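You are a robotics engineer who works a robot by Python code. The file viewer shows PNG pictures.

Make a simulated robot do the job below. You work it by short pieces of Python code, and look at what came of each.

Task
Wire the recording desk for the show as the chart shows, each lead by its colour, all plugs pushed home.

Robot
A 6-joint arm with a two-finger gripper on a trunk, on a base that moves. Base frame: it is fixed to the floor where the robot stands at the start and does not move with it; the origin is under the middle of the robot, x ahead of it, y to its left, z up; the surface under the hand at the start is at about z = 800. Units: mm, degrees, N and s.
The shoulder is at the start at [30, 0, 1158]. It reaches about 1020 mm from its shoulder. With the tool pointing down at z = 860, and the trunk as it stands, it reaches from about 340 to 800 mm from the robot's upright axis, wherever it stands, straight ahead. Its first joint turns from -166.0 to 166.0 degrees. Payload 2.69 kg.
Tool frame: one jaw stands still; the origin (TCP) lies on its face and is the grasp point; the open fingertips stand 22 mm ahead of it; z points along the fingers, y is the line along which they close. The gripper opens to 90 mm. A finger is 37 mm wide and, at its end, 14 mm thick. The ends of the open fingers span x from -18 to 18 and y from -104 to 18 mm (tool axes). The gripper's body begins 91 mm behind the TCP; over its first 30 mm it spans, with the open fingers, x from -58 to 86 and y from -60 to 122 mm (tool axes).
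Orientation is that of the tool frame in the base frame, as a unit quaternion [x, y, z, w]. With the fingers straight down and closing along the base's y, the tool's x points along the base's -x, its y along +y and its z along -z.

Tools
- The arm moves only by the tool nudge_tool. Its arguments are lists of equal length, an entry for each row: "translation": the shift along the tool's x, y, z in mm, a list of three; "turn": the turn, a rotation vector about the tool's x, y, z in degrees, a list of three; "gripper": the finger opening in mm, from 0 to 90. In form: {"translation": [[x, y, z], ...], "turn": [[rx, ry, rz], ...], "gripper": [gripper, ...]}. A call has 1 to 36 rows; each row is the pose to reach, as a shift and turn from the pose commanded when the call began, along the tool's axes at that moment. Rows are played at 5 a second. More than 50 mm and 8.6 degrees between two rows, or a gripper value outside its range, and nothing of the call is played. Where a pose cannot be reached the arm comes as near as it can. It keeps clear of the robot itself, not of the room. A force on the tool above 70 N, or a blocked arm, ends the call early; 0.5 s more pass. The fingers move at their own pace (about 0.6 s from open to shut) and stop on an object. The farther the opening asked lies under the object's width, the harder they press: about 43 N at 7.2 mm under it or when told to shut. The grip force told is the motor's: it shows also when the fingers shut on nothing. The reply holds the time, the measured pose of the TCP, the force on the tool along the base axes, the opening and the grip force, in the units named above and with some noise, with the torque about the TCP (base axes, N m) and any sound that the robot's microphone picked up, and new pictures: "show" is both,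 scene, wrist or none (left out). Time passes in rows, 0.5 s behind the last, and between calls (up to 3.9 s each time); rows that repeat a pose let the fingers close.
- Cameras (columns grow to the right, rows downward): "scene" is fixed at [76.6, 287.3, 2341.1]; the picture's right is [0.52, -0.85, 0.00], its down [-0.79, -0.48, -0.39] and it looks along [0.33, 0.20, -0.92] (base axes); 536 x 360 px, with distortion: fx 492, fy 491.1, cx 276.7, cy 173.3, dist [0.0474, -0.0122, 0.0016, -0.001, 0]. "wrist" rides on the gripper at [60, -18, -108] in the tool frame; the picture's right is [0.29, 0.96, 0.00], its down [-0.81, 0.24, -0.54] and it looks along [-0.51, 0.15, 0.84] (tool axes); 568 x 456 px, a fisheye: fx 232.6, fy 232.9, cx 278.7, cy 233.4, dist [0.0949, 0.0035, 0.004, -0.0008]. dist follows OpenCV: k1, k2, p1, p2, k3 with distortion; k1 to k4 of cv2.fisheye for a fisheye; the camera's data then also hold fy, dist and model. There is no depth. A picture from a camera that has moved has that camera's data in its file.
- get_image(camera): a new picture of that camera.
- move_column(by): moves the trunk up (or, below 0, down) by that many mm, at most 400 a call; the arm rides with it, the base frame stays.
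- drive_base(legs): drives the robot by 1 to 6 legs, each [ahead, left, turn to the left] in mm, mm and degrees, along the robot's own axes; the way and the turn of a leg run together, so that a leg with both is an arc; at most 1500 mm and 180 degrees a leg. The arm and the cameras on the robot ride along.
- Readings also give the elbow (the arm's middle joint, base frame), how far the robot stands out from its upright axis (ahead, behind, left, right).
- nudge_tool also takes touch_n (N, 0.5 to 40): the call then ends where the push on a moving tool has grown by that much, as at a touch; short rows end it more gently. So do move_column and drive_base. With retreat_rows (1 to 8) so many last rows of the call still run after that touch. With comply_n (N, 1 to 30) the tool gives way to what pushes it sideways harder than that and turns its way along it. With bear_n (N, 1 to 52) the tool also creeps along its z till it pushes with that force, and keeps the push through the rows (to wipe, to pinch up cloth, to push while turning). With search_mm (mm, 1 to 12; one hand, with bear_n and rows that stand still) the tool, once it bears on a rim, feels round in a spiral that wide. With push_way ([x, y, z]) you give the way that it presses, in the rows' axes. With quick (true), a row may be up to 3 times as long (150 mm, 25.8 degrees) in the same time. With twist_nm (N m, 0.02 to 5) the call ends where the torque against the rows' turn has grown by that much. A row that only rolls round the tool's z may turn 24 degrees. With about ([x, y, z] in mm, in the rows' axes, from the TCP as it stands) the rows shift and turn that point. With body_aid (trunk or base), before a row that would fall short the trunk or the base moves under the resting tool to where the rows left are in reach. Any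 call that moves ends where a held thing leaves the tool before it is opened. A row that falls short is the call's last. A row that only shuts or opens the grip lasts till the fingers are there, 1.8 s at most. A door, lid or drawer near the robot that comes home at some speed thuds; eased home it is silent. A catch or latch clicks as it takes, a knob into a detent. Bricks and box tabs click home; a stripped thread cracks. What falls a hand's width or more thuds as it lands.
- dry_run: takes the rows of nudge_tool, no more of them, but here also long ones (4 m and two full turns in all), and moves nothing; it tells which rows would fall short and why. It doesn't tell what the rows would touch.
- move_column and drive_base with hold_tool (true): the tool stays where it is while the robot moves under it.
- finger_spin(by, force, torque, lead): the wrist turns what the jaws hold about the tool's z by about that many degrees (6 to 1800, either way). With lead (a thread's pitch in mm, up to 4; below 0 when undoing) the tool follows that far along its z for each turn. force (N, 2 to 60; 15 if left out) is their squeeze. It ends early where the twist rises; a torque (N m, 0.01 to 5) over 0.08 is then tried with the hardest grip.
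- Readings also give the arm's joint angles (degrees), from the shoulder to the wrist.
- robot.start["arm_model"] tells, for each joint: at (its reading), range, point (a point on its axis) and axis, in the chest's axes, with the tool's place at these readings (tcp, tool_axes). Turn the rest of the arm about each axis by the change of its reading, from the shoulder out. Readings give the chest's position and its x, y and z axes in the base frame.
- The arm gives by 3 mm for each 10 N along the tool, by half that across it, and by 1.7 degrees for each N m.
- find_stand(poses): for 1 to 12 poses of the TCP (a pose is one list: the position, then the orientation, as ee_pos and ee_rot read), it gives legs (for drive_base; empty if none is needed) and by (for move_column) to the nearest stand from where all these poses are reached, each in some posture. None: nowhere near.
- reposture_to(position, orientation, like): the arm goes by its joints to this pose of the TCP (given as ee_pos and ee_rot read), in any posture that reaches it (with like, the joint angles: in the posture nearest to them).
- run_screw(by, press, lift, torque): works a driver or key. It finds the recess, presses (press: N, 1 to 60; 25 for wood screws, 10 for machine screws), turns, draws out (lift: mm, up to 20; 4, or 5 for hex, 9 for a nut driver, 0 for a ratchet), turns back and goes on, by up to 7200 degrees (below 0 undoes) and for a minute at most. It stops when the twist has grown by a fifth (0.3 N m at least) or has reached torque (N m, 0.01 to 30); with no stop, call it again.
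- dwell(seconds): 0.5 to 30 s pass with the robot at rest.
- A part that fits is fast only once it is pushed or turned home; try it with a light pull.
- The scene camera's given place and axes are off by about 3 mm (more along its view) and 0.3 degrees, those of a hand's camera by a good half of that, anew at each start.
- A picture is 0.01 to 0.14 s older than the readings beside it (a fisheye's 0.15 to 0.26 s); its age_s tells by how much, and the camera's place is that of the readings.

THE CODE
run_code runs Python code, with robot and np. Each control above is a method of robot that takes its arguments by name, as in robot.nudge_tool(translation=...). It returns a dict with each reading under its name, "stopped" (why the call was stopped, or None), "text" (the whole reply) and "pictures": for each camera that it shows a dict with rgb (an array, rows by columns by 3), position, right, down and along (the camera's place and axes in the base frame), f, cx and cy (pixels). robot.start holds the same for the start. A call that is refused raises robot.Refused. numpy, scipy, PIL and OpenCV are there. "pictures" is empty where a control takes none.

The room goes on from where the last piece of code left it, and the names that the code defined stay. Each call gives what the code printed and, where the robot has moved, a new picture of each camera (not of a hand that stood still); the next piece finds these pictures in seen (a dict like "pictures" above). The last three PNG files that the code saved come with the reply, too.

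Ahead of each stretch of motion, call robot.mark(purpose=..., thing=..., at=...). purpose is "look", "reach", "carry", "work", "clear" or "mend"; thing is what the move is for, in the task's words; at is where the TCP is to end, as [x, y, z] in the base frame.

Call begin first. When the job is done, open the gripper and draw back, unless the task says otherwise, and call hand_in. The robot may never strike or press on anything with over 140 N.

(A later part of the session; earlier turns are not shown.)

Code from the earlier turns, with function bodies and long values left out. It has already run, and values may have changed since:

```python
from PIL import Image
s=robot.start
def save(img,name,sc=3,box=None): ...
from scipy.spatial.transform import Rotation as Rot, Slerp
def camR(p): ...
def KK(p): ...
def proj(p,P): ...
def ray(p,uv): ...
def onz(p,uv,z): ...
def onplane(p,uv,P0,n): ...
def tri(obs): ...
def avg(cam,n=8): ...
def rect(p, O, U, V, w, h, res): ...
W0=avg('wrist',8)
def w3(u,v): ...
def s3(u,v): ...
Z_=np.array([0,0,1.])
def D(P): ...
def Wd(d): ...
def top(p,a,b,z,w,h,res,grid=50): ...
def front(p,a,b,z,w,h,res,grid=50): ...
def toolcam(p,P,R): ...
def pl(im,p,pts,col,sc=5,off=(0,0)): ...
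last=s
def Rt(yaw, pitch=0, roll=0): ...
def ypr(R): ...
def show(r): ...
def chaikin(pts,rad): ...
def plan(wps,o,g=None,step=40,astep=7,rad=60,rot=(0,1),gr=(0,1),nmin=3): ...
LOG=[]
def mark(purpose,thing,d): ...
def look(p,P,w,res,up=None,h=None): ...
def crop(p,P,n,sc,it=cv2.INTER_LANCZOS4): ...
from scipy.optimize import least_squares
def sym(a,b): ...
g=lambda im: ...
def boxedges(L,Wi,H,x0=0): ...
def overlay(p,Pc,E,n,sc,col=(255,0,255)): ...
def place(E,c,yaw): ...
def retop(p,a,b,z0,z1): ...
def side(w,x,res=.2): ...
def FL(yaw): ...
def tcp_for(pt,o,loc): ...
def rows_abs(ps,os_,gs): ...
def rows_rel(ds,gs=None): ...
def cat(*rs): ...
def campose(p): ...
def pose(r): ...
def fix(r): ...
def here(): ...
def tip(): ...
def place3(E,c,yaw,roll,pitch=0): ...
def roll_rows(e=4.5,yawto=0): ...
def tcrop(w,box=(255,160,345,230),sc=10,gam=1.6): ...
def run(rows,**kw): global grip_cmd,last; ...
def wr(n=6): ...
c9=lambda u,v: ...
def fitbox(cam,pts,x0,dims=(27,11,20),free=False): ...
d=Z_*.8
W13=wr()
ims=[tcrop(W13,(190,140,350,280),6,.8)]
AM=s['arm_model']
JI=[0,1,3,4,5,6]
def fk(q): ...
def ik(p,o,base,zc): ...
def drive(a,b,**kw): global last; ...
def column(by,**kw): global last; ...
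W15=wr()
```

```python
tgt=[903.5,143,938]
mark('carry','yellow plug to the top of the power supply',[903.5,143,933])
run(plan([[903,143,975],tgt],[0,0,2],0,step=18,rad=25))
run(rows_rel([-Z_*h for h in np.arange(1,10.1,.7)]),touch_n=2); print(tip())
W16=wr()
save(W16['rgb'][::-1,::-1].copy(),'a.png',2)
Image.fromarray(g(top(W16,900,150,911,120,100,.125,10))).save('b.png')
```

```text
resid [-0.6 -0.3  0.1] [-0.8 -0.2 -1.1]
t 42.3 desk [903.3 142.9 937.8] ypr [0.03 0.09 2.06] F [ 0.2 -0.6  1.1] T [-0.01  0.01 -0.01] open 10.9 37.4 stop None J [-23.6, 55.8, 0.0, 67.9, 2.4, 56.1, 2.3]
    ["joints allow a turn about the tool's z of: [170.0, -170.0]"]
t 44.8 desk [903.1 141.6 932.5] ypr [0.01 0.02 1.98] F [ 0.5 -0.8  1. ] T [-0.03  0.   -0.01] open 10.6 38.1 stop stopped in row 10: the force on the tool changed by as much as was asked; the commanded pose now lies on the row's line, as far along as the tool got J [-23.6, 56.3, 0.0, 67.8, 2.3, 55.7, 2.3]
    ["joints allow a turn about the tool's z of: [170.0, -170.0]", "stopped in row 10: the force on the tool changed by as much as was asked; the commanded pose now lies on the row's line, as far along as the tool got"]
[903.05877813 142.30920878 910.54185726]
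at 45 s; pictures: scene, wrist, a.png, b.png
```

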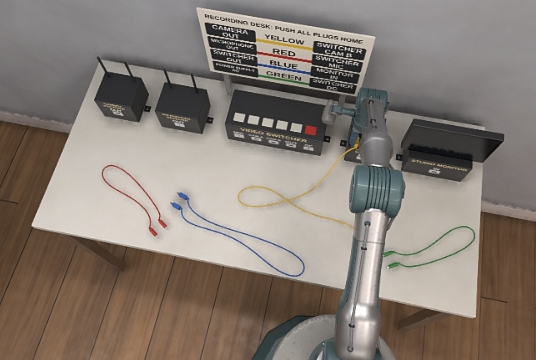

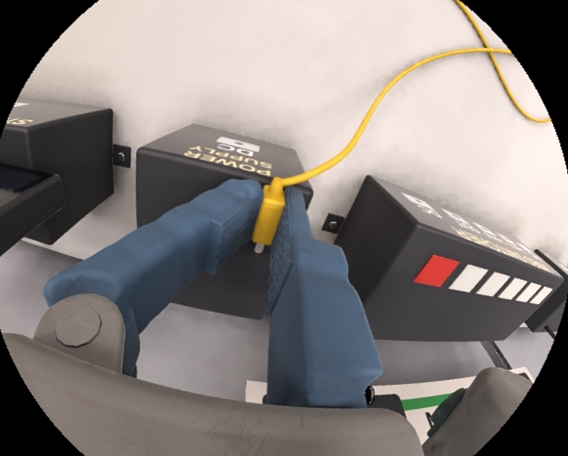

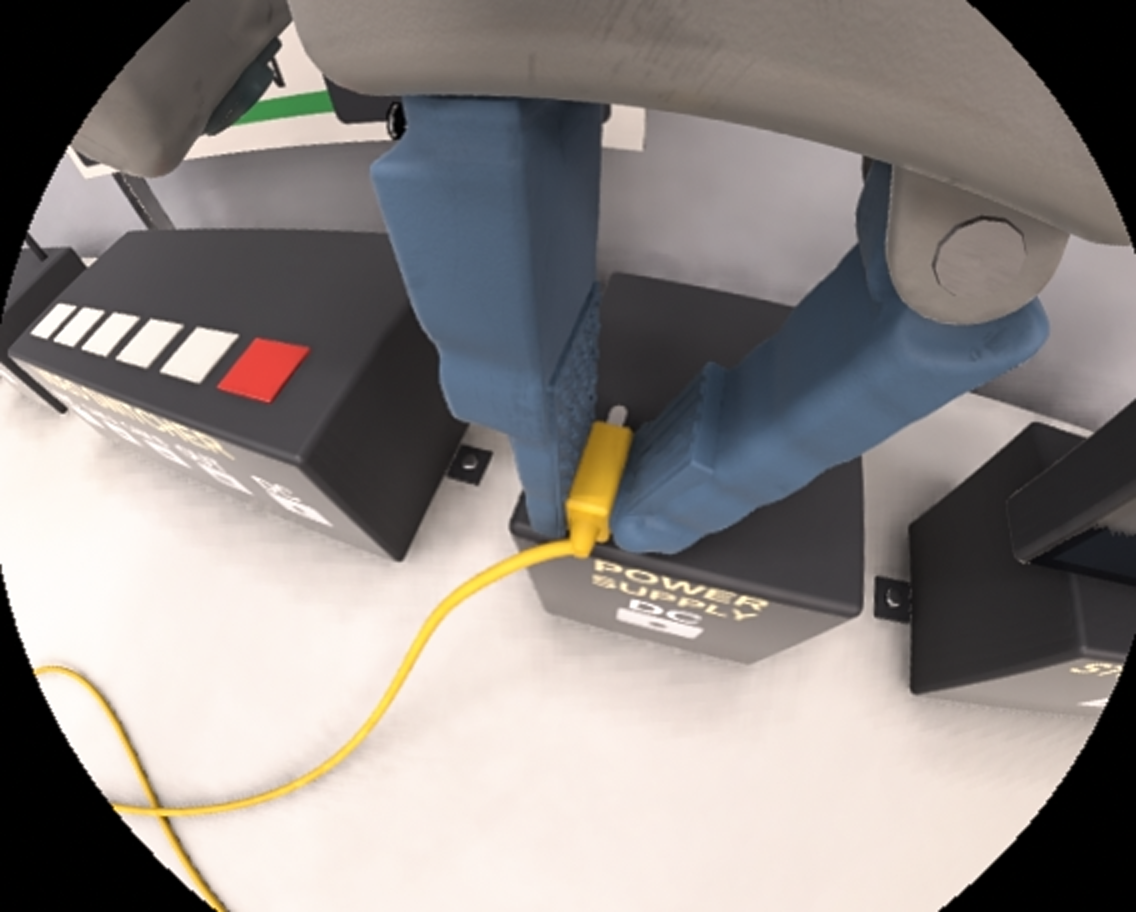

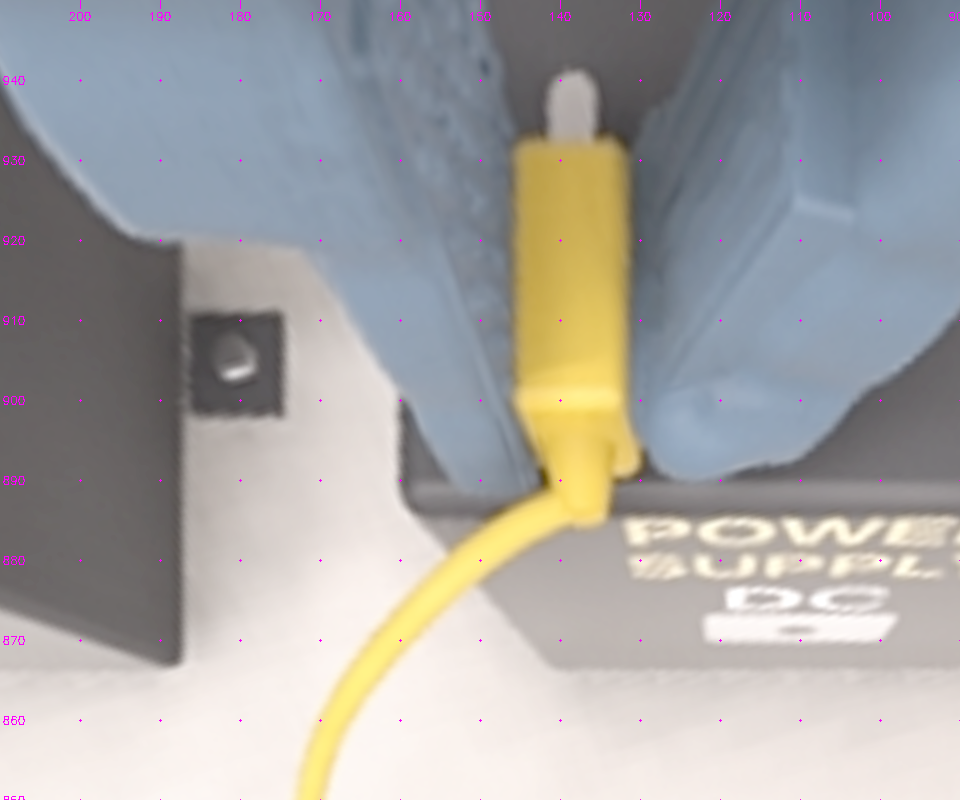

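```python
ds=[[0,0,.8],[0,1,1.5],[0,4,1.8],[0,8,1.8],[0,12,1.8],[0,15.5,1.8],[0,18,1.8],[0,20,1.8],[0,21,1.8]]
mark('work','lay the yellow plug flat',here()+ds[-1])
run(rows_rel(ds,[15,16,19,22,25,27,27,27,27]))
W17=wr()
save(W17['rgb'][::-1,::-1].copy(),'a.png',2)
Image.fromarray(g(top(W17,900,150,911,120,100,.125,10))).save('b.png')
```

```text
resid [ 1.4  0.8 -0.7] [ 0.5  1.  -0.9]
t 47.0 desk [903.4 162.9 934.1] ypr [0.   0.06 1.86] F [-0.5 -0.2 -0.2] T [-0.    0.02  0.  ] open 27.5 0.1 stop None J [-25.4, 56.6, 0.0, 66.8, 2.1, 56.4, 4.3]
    ["joints allow a turn about the tool's z of: [160.0, -170.0]"]
at 47 s; pictures: scene, wrist, a.png, b.png
```

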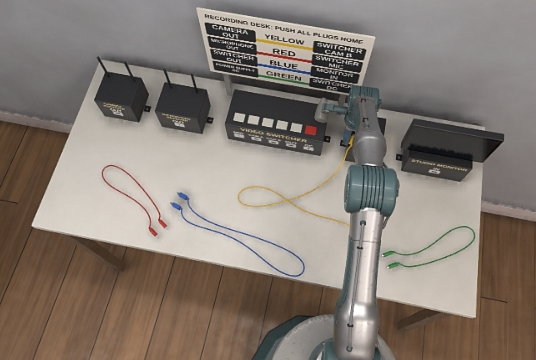

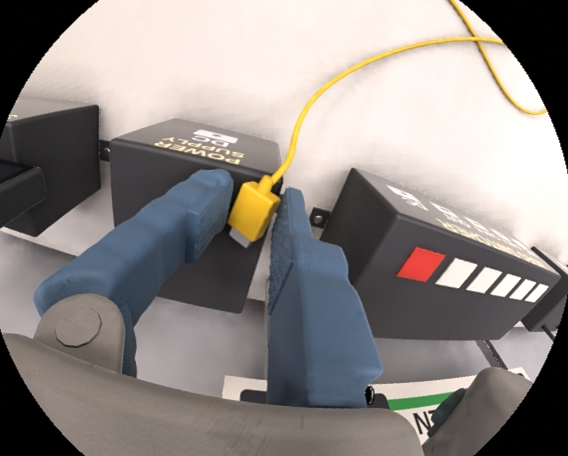

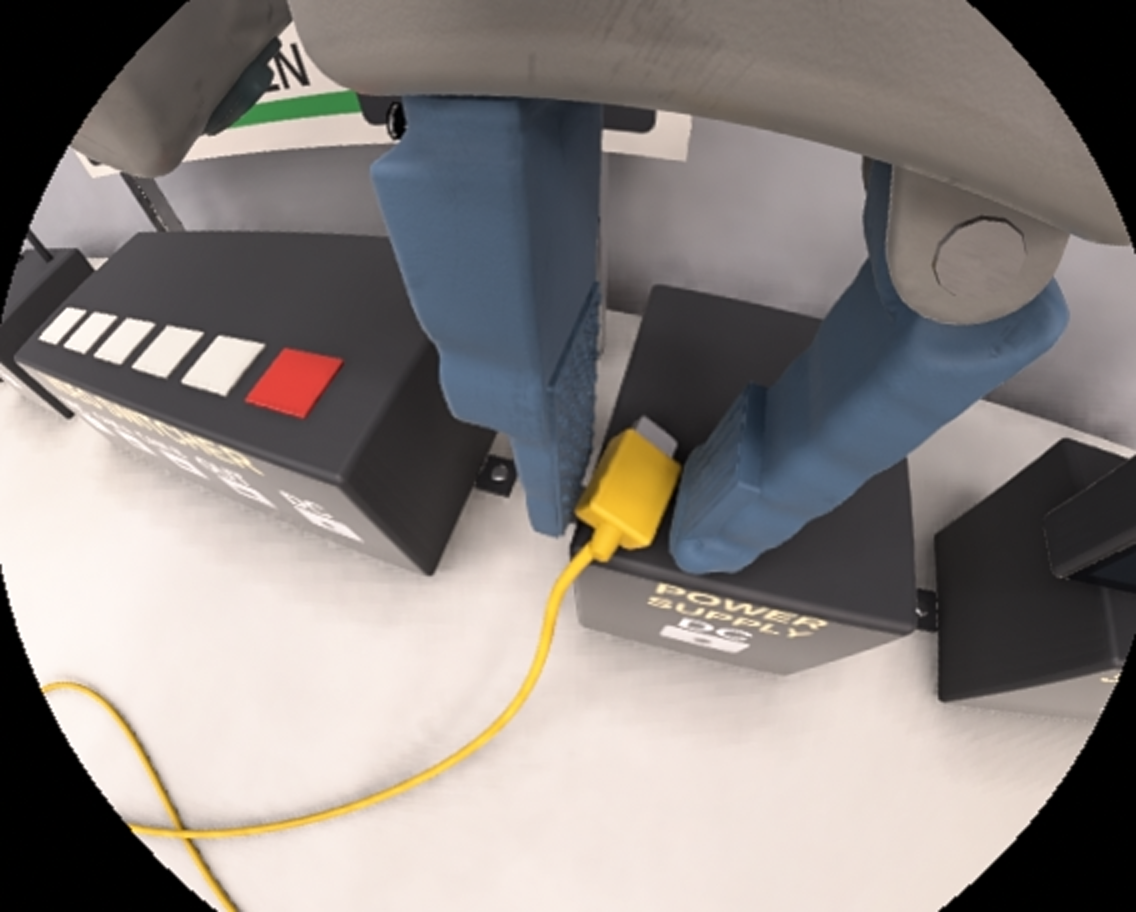

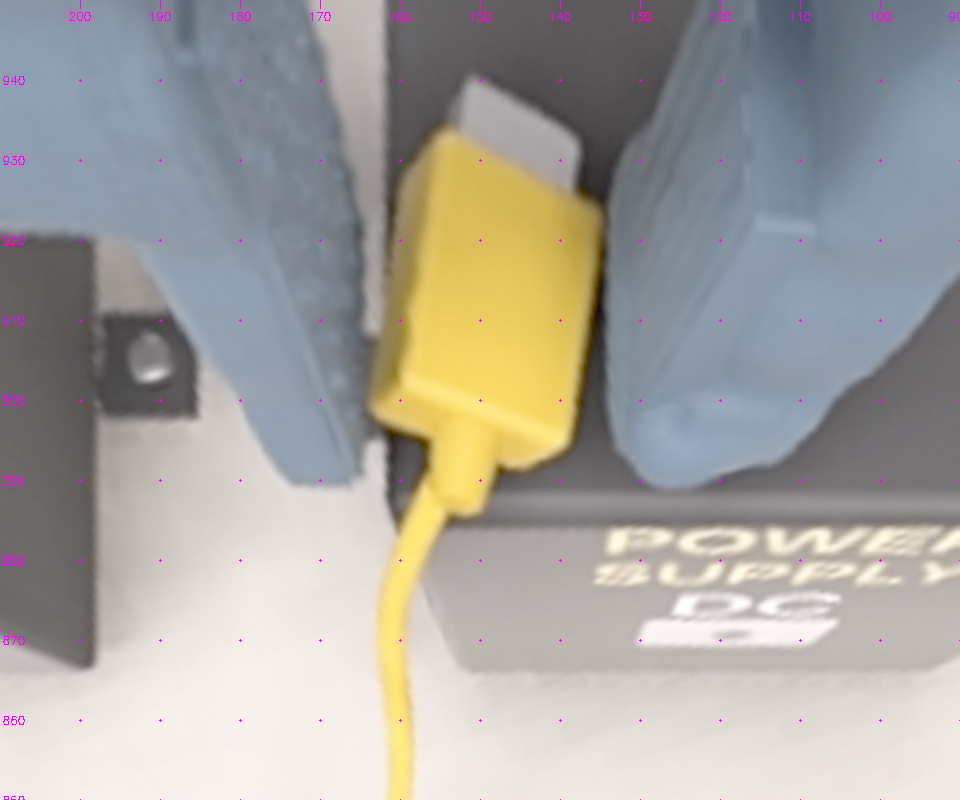

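```python
def deskcam(p):
    q=dict(p)
    for k in('position','right','down','along'): q[k]=D(p[k])
    return q
def px(p,a,b,z): return proj(p,Wd([a,b,z]))
Q=deskcam(W17)
pts=[((-1,1,1),(903,160)),((1,1,1),(934.3,154.5)),((1,-1,1),(923.7,134.7)),((-1,-1,1),(894,138.7)),((-1,1,-1),(898.5,164)),((-1,-1,-1),(891,145)),((1,1,-1),(927,160))]
pts=[(k,px(W17,*v,911)) for k,v in pts]
v,e=fitbox(Q,pts,np.array([905,150,920,-8,0,30.]),(27,20,11)); print(v,e)
M=Rot.from_euler('ZYX',v[3:],degrees=True).as_matrix(); P,R=pose(last)
for k in[(sx,sy,sz) for sx in(-1,1) for sy in(-1,1) for sz in(-1,1)]:
    X=v[:3]+M@(np.array(k)*[13.5,10,5.5]); print(k,X.round(1),(R.T@(Wd(X)-P)).round(1))
print('tail',v[:3]+M@[-21,0,0])
EB=np.concatenate([boxedges(27,20,11,13.5),boxedges(9,14,4.5,22.5)])
Image.fromarray(np.hstack([overlay(W17,Wd(v[:3]),[],45,10),overlay(W17,Wd(v[:3]),Wd(EB@M.T+v[:3]),45,10)])).save('a.png')
```

```text
[904.1 148.6 924.1  -8.5   1.6  29.7] 0.82
(-1, -1, -1) [889.6 144.7 914.7] [ 13.8 -18.7  18.7]
(-1, -1, 1) [889.1 139.3 924.3] [ 14.3 -23.9   9. ]
(-1, 1, -1) [892.4 161.9 924.7] [10.9 -1.3  9.4]
(-1, 1, 1) [891.9 156.5 934.2] [11.5 -6.4 -0.3]
(1, -1, -1) [916.3 140.7 914. ] [-12.9 -22.8  19.3]
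(1, -1, 1) [915.8 135.3 923.5] [-12.4 -27.9   9.6]
(1, 1, -1) [919.1 157.9 923.9] [-15.8  -5.3  10. ]
(1, 1, 1) [918.6 152.5 933.5] [-15.2 -10.4   0.2]
tail [883.33876452 151.70278743 924.68635441]
at 47 s; pictures: a.png
```

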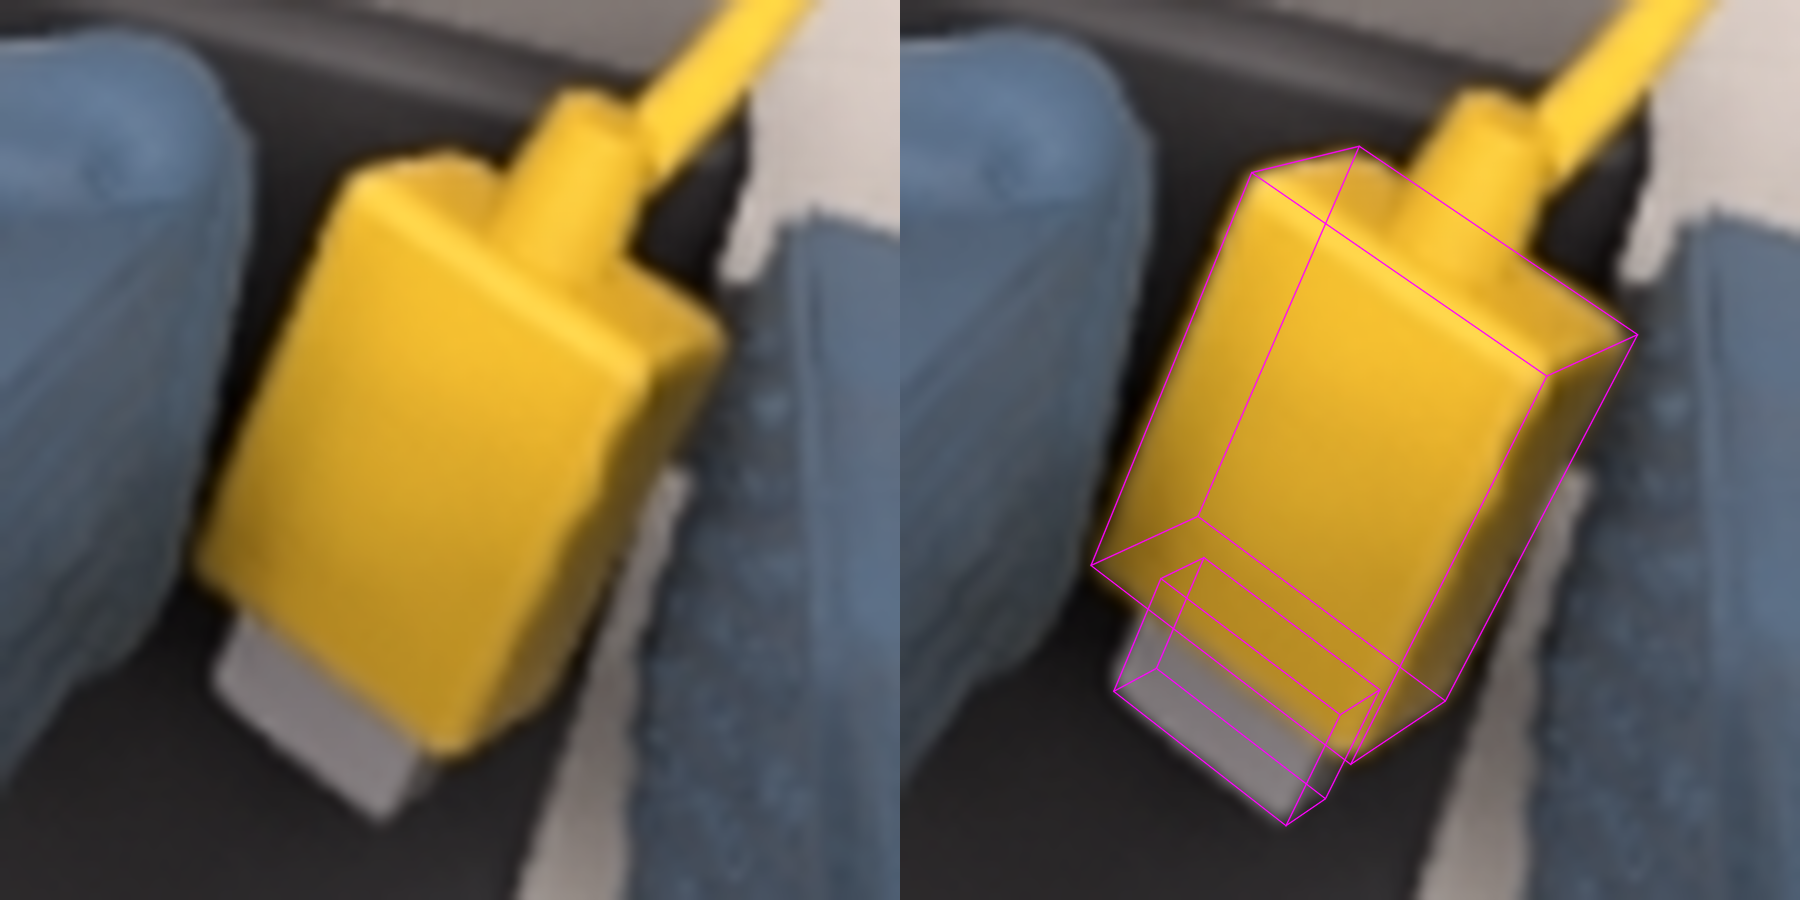

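```python
ds=[[0,1,0],[0,2.2,-.5],[0,2.8,-2],[0,2.8,-3.5],[0,2.8,-5]]
run(rows_rel(ds,33),touch_n=3)
W18=wr()
Image.fromarray(g(top(W18,900,150,911,120,100,.125,10))).save('b.png')
```

```text
resid [0.2 0.1 0.7] [-0.4  0.3  0.2]
t 48.5 desk [903.4 165.7 929.2] ypr [-0.    0.15  1.8 ] F [-0.   0.5  0.5] T [-0.01 -0.02  0.01] open 32.7 0.0 stop None J [-25.6, 57.0, 0.0, 66.9, 2.1, 56.0, 4.5]
    ["joints allow a turn about the tool's z of: [160.0, -170.0]"]
at 49 s; pictures: scene, wrist, b.png
```

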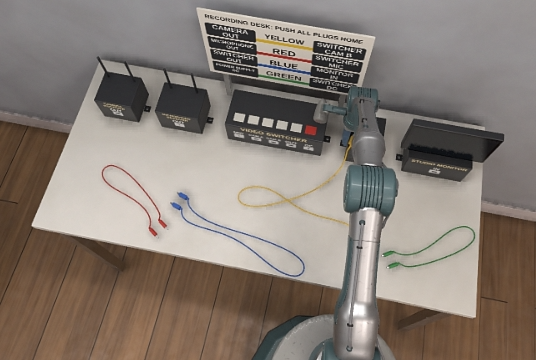

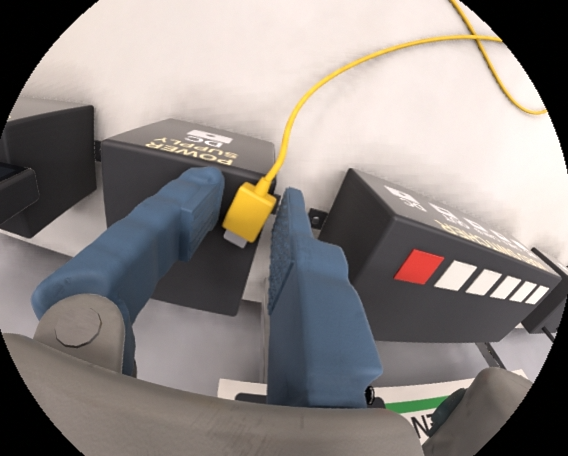

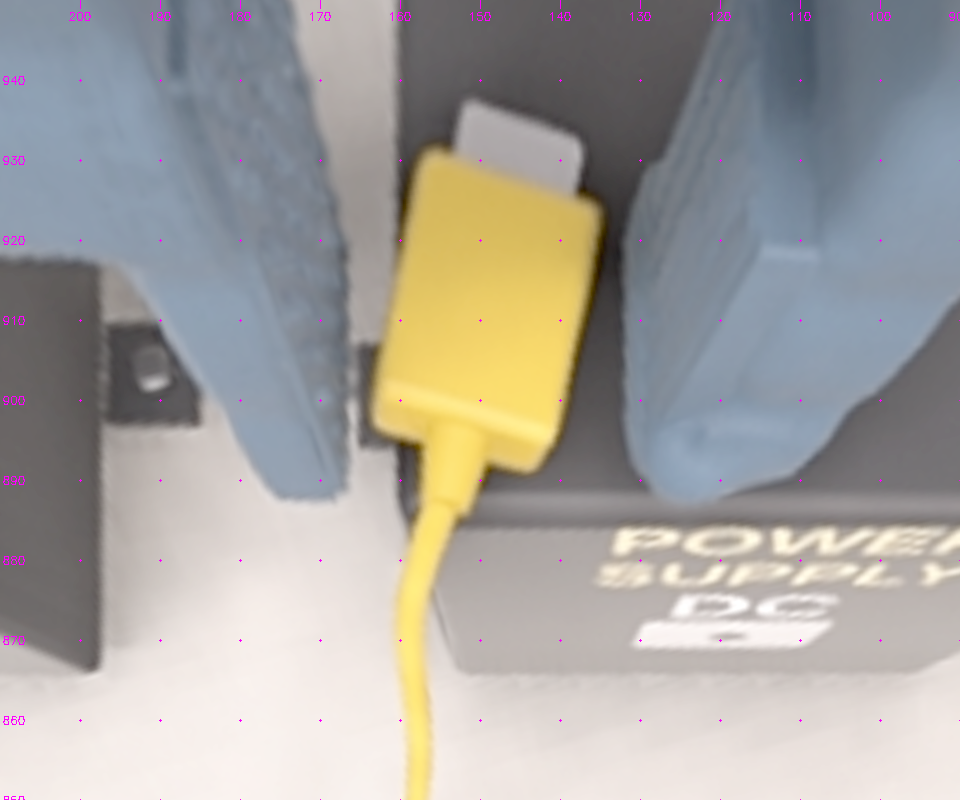

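```python
Q=deskcam(W18)
pts=[((-1,1,1),(902.5,163.2)),((1,1,1),(932.2,157.8)),((1,-1,1),(924.8,134.6)),((-1,-1,1),(896,140.3)),((-1,1,-1),(896.2,163.8)),((-1,-1,-1),(890.5,142.5))]
pts=[(k,px(W18,*v,911)) for k,v in pts]
for dims in[(27,20,11),(27,21,11),(26,21,11),(26,20.6,11)]:
    v,e=fitbox(Q,pts,np.array([905,150,920,-8,0,10.]),dims); print(dims,v,e)
    M=Rot.from_euler('ZYX',v[3:],degrees=True).as_matrix(); print([ (v[:3]+M@(np.array(k)*dims/2)).round(1) for k in[(-1,-1,-1),(-1,1,-1),(1,0,0)]])
dims=(27,21,11);v,e=fitbox(Q,pts,np.array([905,150,920,-8,0,10.]),dims);M=Rot.from_euler('ZYX',v[3:],degrees=True).as_matrix()
EB=np.concatenate([boxedges(27,21,11,13.5),boxedges(9,14,4.5,22.5)])
Image.fromarray(np.hstack([overlay(W18,Wd(v[:3]),[],45,10),overlay(W18,Wd(v[:3]),Wd(EB@M.T+v[:3]),45,10)])).save('a.png')
```

```text
(27, 20, 11) [903.8 149.1 923.4 -10.4   2.6   9.9] 1.31
[array([888.6, 142.8, 916.9]), array([892.3, 162.2, 920.3]), array([917.1, 146.7, 922.8])]
(27, 21, 11) [905.1 149.2 920.9 -10.5   1.8  10.1] 0.92
[array([889.9, 142.5, 914.1]), array([893.8, 162.8, 917.8]), array([918.4, 146.7, 920.5])]
(26, 21, 11) [904.  149.2 922.8 -10.6   1.1  10.1] 1.02
[array([889.4, 142.4, 915.8]), array([893.2, 162.7, 919.5]), array([916.8, 146.8, 922.6])]
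(26, 20.6, 11) [903.5 149.1 923.8 -10.6   1.4  10.1] 0.87
[array([888.9, 142.5, 916.9]), array([892.7, 162.4, 920.5]), array([916.3, 146.7, 923.5])]
at 49 s; pictures: a.png
```

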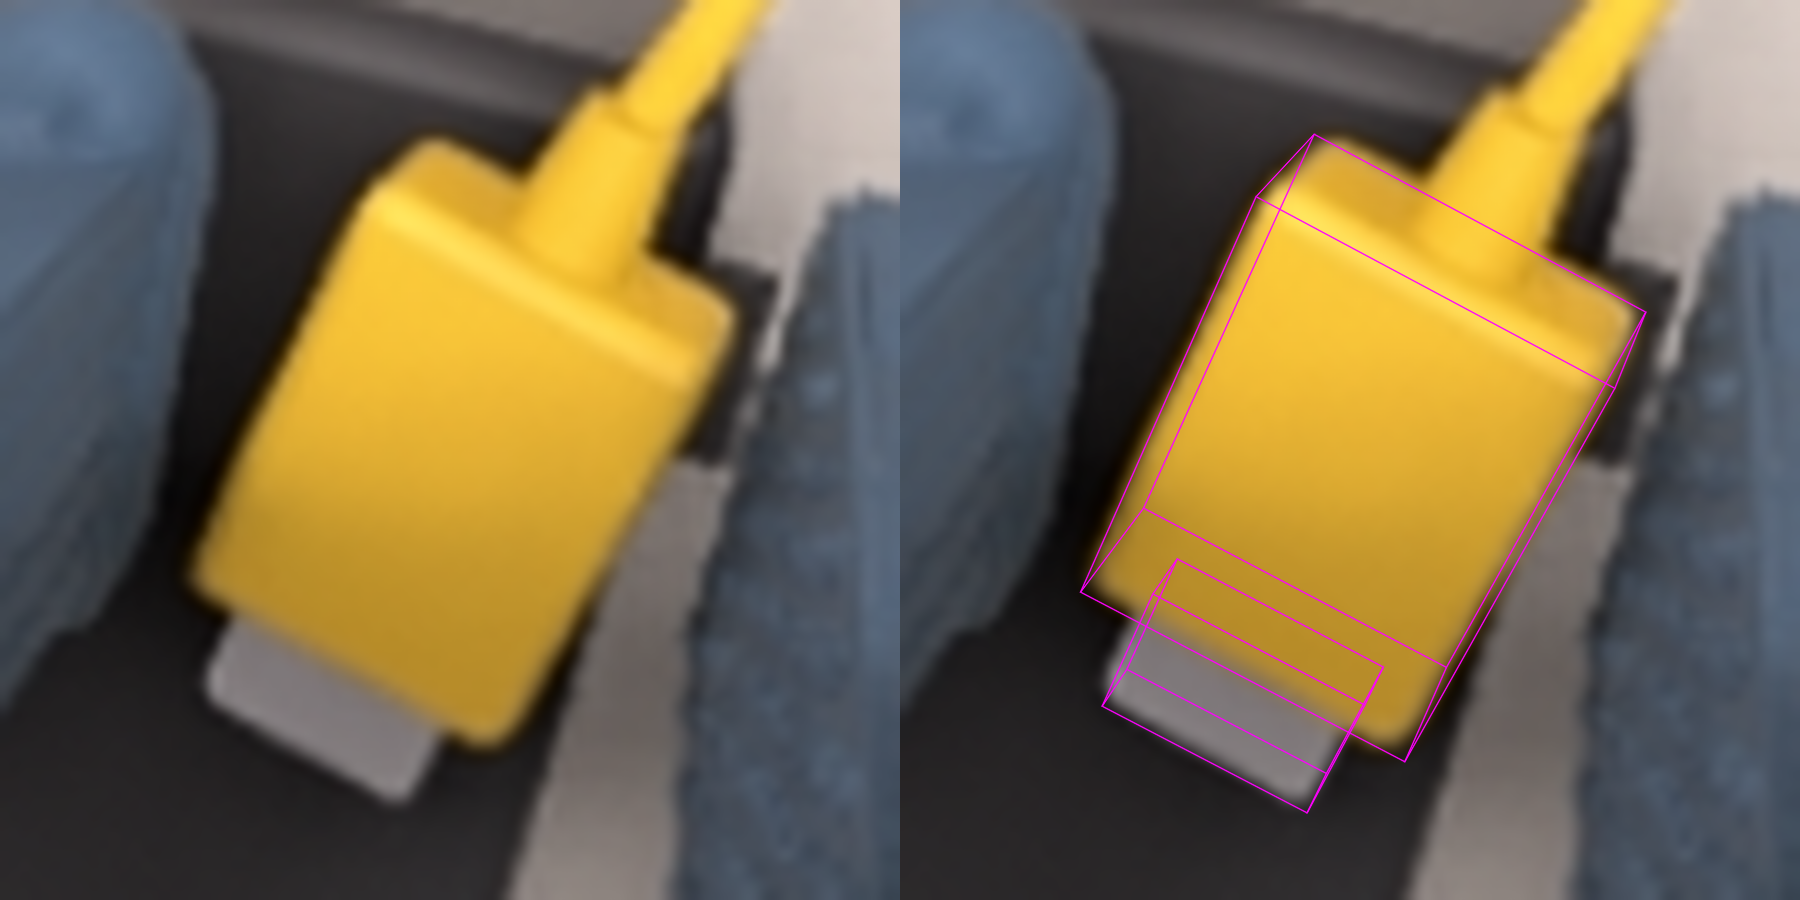

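```python
h=here(); tgt=np.array([898,164.3,927.])
mark('reach','grip the yellow plug across its width',[898,164.3,927])
ps=[h+[-2,-.5,0],h+[-4.5,-1.2,0]]+[[898,164.3,z] for z in np.arange(928.5,921,-.6)]
os_=[[0,0,3]]+[[0,0,4]]*(len(ps)-1)
run(rows_abs(ps,os_,[29]*len(ps)),touch_n=2); print(tip())
W19=wr()
Image.fromarray(g(top(W19,900,150,911,120,100,.125,10))).save('b.png')
```

```text
t 49.4 desk [902.9 166.3 929.2] ypr [ 0.02 -0.11  2.43] F [-0.1  0.1 -0.7] T [ 0.   -0.02  0.02] open 28.4 0.0 stop stopped in row 2: the force on the tool changed by as much as was asked; the commanded pose now lies on the row's line, as far along as the tool got J [-25.4, 56.7, 0.0, 67.5, 2.9, 55.3, 3.8]
    ["joints allow a turn about the tool's z of: [170.0, -170.0]", "stopped in row 2: the force on the tool changed by as much as was asked; the commanded pose now lies on the row's line, as far along as the tool got"]
[902.96509445 167.21587058 907.24969488]
at 49 s; pictures: scene, wrist, b.png
```

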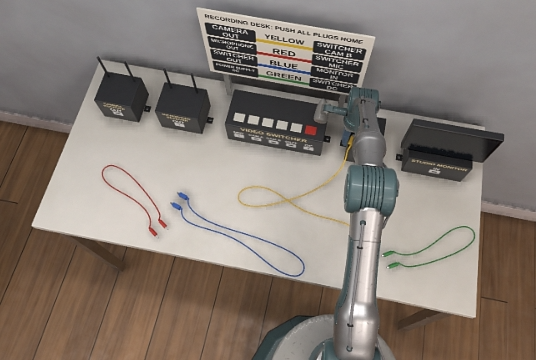

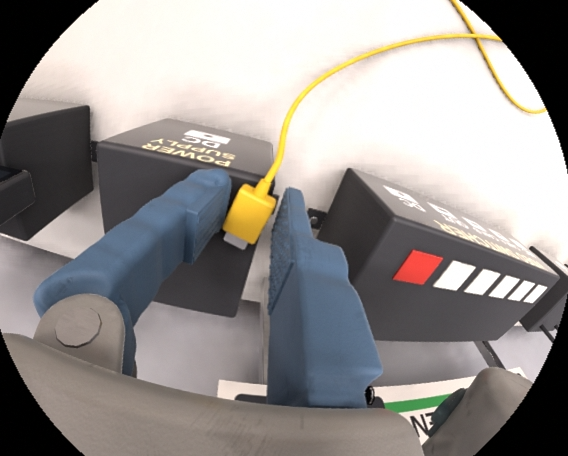

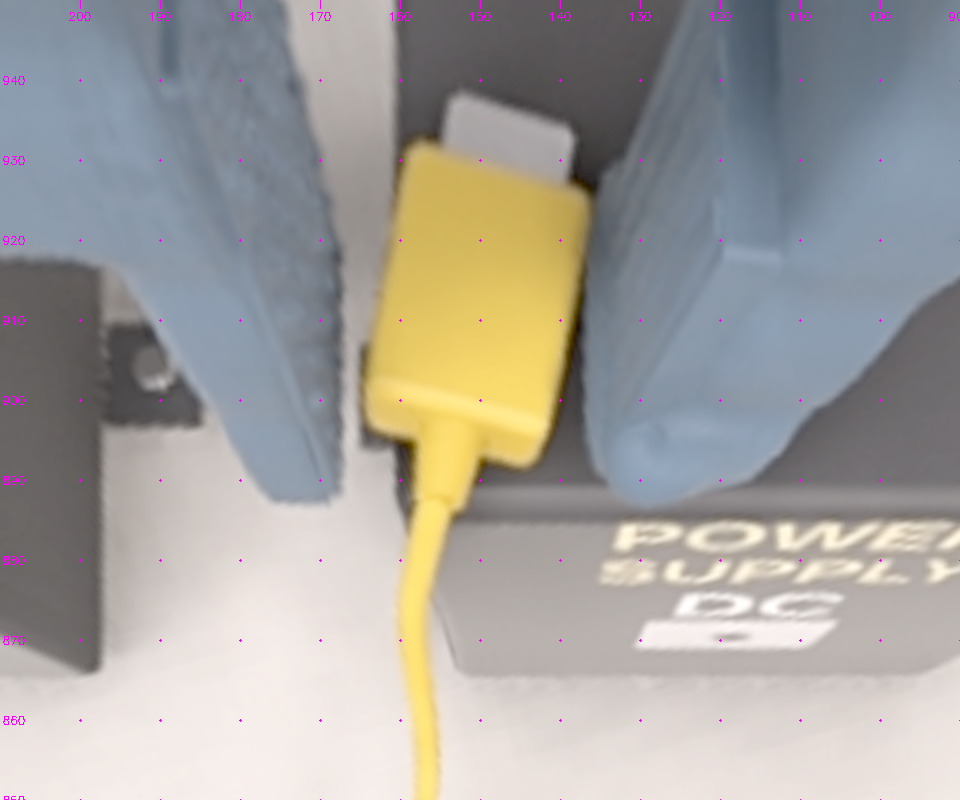

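```python
run(rows_rel([[0,-.5,.5],[-2,-1.2,.8],[-4.7,-1.5,.6]]+[[-4.7,-1.5,-z] for z in np.arange(0,8,.6)],32),touch_n=3); print(tip())
W19=wr()
Image.fromarray(g(top(W19,900,150,911,120,100,.125,10))).save('b.png')
```

```text
t 50.3 desk [903.  165.6 929.6] ypr [-0.04 -0.01  2.74] F [-0.6 -0.7  1.1] T [-0.07  0.01  0.  ] open 31.4 0.8 stop stopped in row 2: the force on the tool changed by as much as was asked; the commanded pose now lies on the row's line, as far along as the tool got J [-25.3, 56.8, 0.0, 67.2, 3.4, 55.6, 3.5]
    ["joints allow a turn about the tool's z of: [170.0, -170.0]", "stopped in row 2: the force on the tool changed by as much as was asked; the commanded pose now lies on the row's line, as far along as the tool got"]
[902.99679181 166.6921012  907.6644333 ]
at 50 s; pictures: scene, wrist, b.png
```

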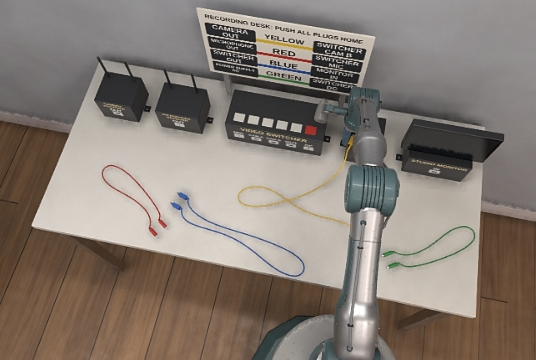

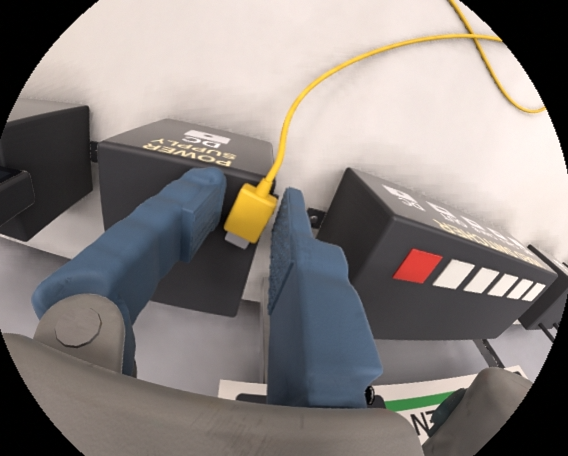

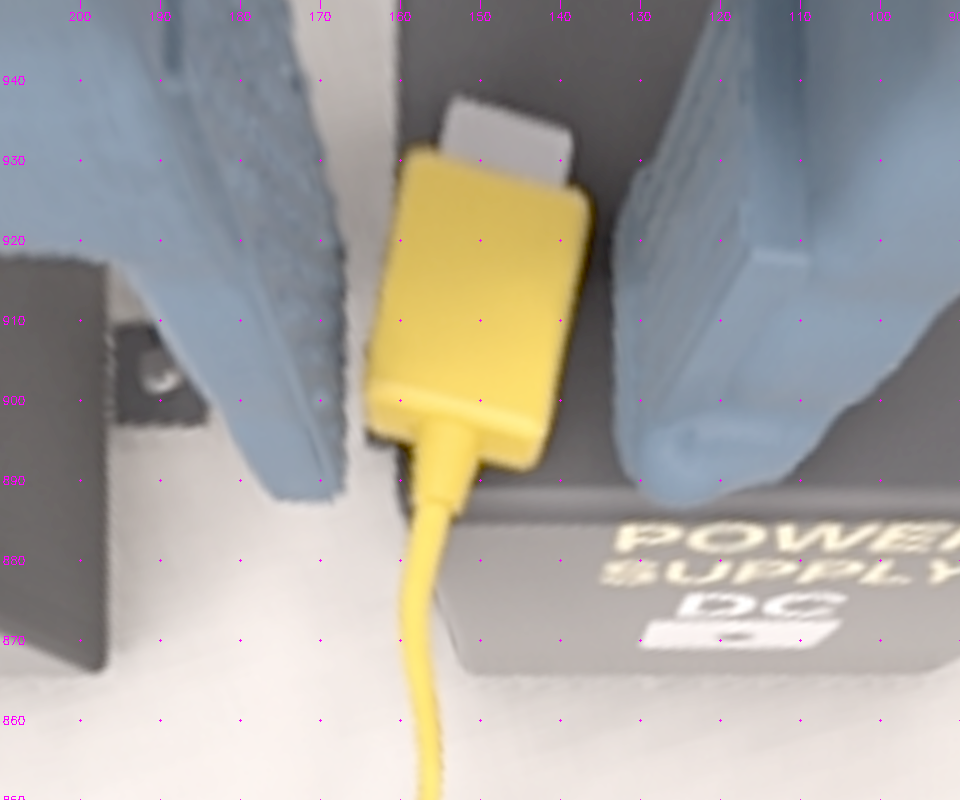

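```python
run(rows_rel([[0,0,1],[-2.3,-.5,1.3],[-4.7,-1,1.1],[-4.7,-1,.7],[-4.7,-1,.4],[-4.7,-1,.2],[-4.7,-1,.2],[-4.7,-1,.2]],[32,32,32,28.5,25,21.5,0,0]))
W20=wr()
Image.fromarray(g(top(W20,900,150,911,120,100,.125,10))).save('b.png')
Image.fromarray(tcrop(W20,(200,160,320,270),9,.9)).save('a.png')
```

```text
resid [2.7 0.9 0.7] [ 0.3 -0.1 -0.3]
t 52.6 desk [898.8 164.8 929.9] ypr [ 0.01 -0.04  2.83] F [-0.5 -0.2  0.7] T [0.   0.03 0.01] open 19.6 42.9 stop None J [-25.2, 56.1, 0.0, 68.5, 3.5, 54.9, 3.3]
    ['mean force: [0.14, 0.15, 0.05]', "joints allow a turn about the tool's z of: [170.0, -170.0]"]
at 53 s; pictures: scene, wrist, b.png, a.png
```

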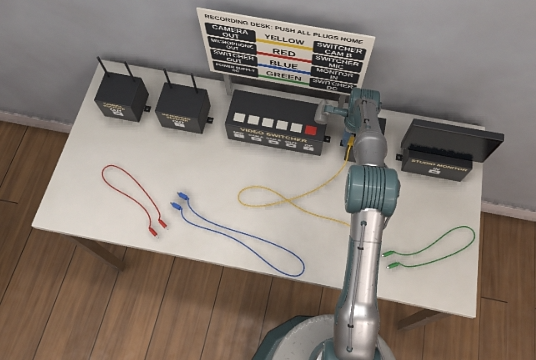

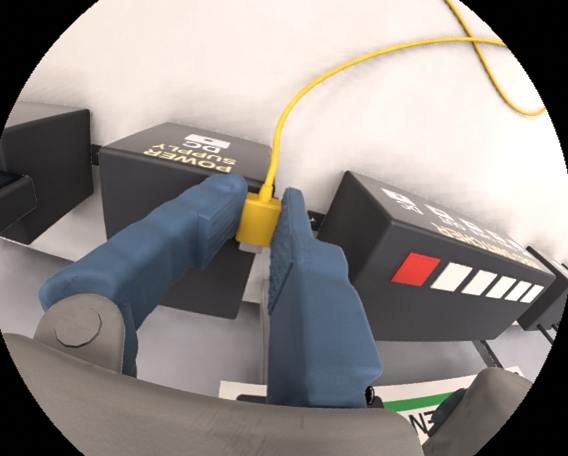

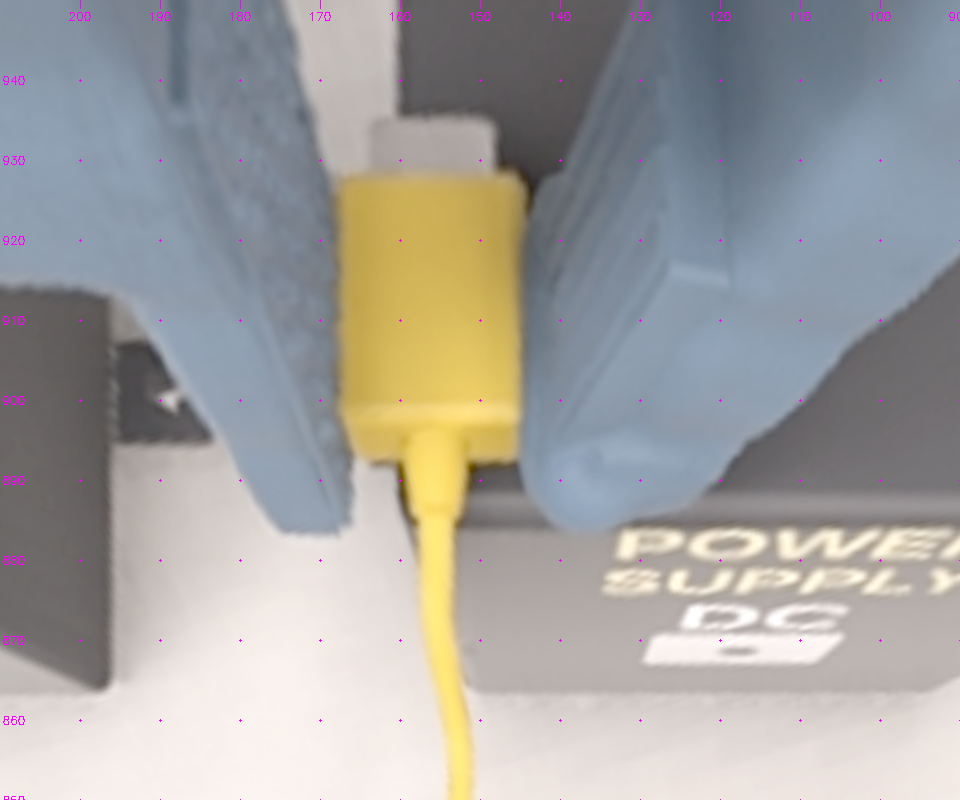

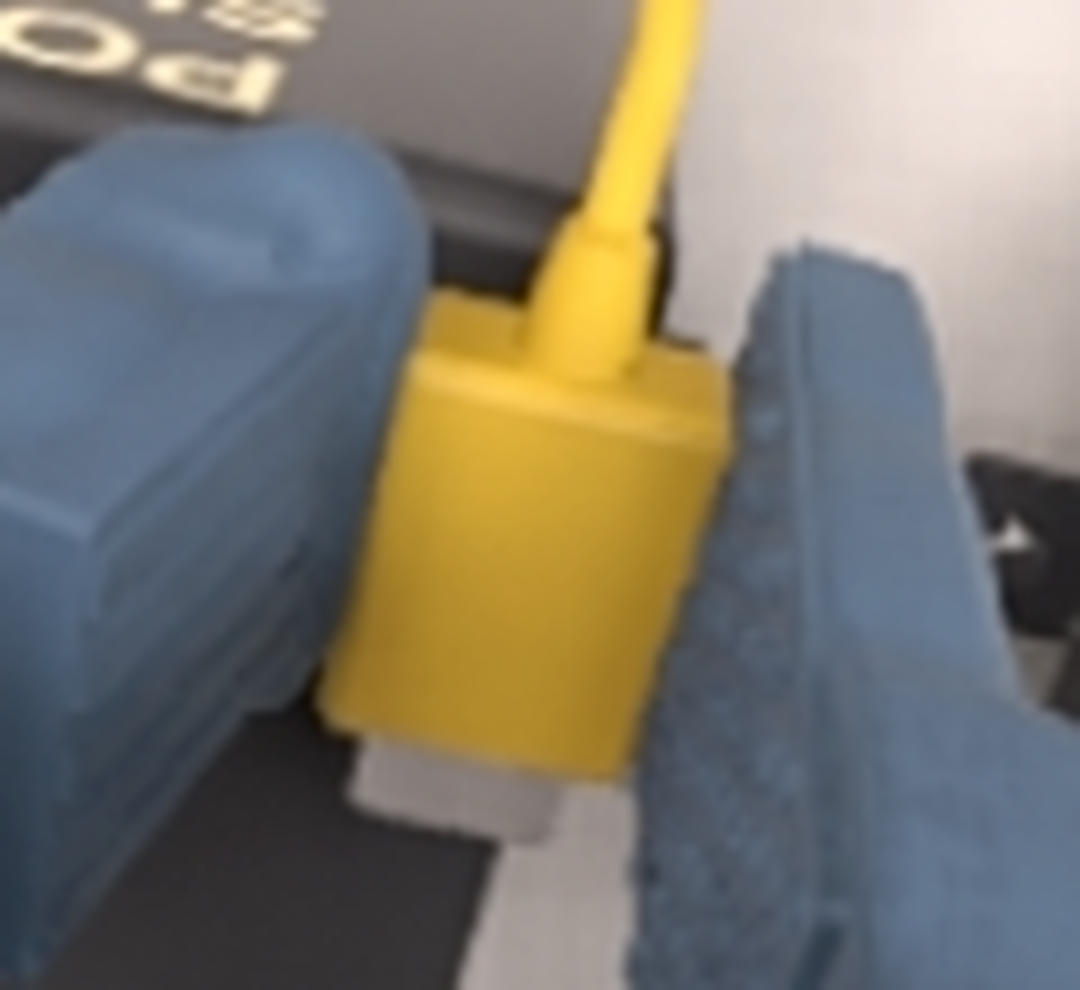

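```python
mark('carry','yellow plug to switcher CAM B',[815,416,858])
run(plan([[895,165,952],[830,230,965],[812,416,968]],[0,0,3],0,step=35,rad=40))
column(-110)
W21=wr(12)
save(W21['rgb'][::-1,::-1].copy(),'a.png',3)
Image.fromarray(front(W21,888.5,406,845,200,70,.125,10)).save('b.png')
Image.fromarray(tcrop(W21,(200,160,320,290),8,.9)).save('c.png')
```

```text
resid [-1.2 -1.   1.2] [-1.1 -0.  -0.7]
t 55.5 desk [811.6 415.8 968.1] ypr [-0.01 -0.05  3.1 ] F [ 0.4 -0.4  0. ] T [ 0.02 -0.03 -0.01] open 19.6 42.7 stop None J [-47.4, 51.0, 0.0, 72.5, 3.5, 54.8, 25.5]
    ["joints allow a turn about the tool's z of: [140.0, -190.0]"]
t 57.4 desk [812.  414.9 858.5] ypr [-0.   -0.18  3.32] F [0.9 0.2 0.2] T [-0.    0.05  0.03] open 19.6 43.0 stop None J [-47.3, 51.1, 0.0, 72.4, 3.5, 54.7, 25.4]
at 57 s; pictures: scene, wrist, a.png, b.png, c.png
```

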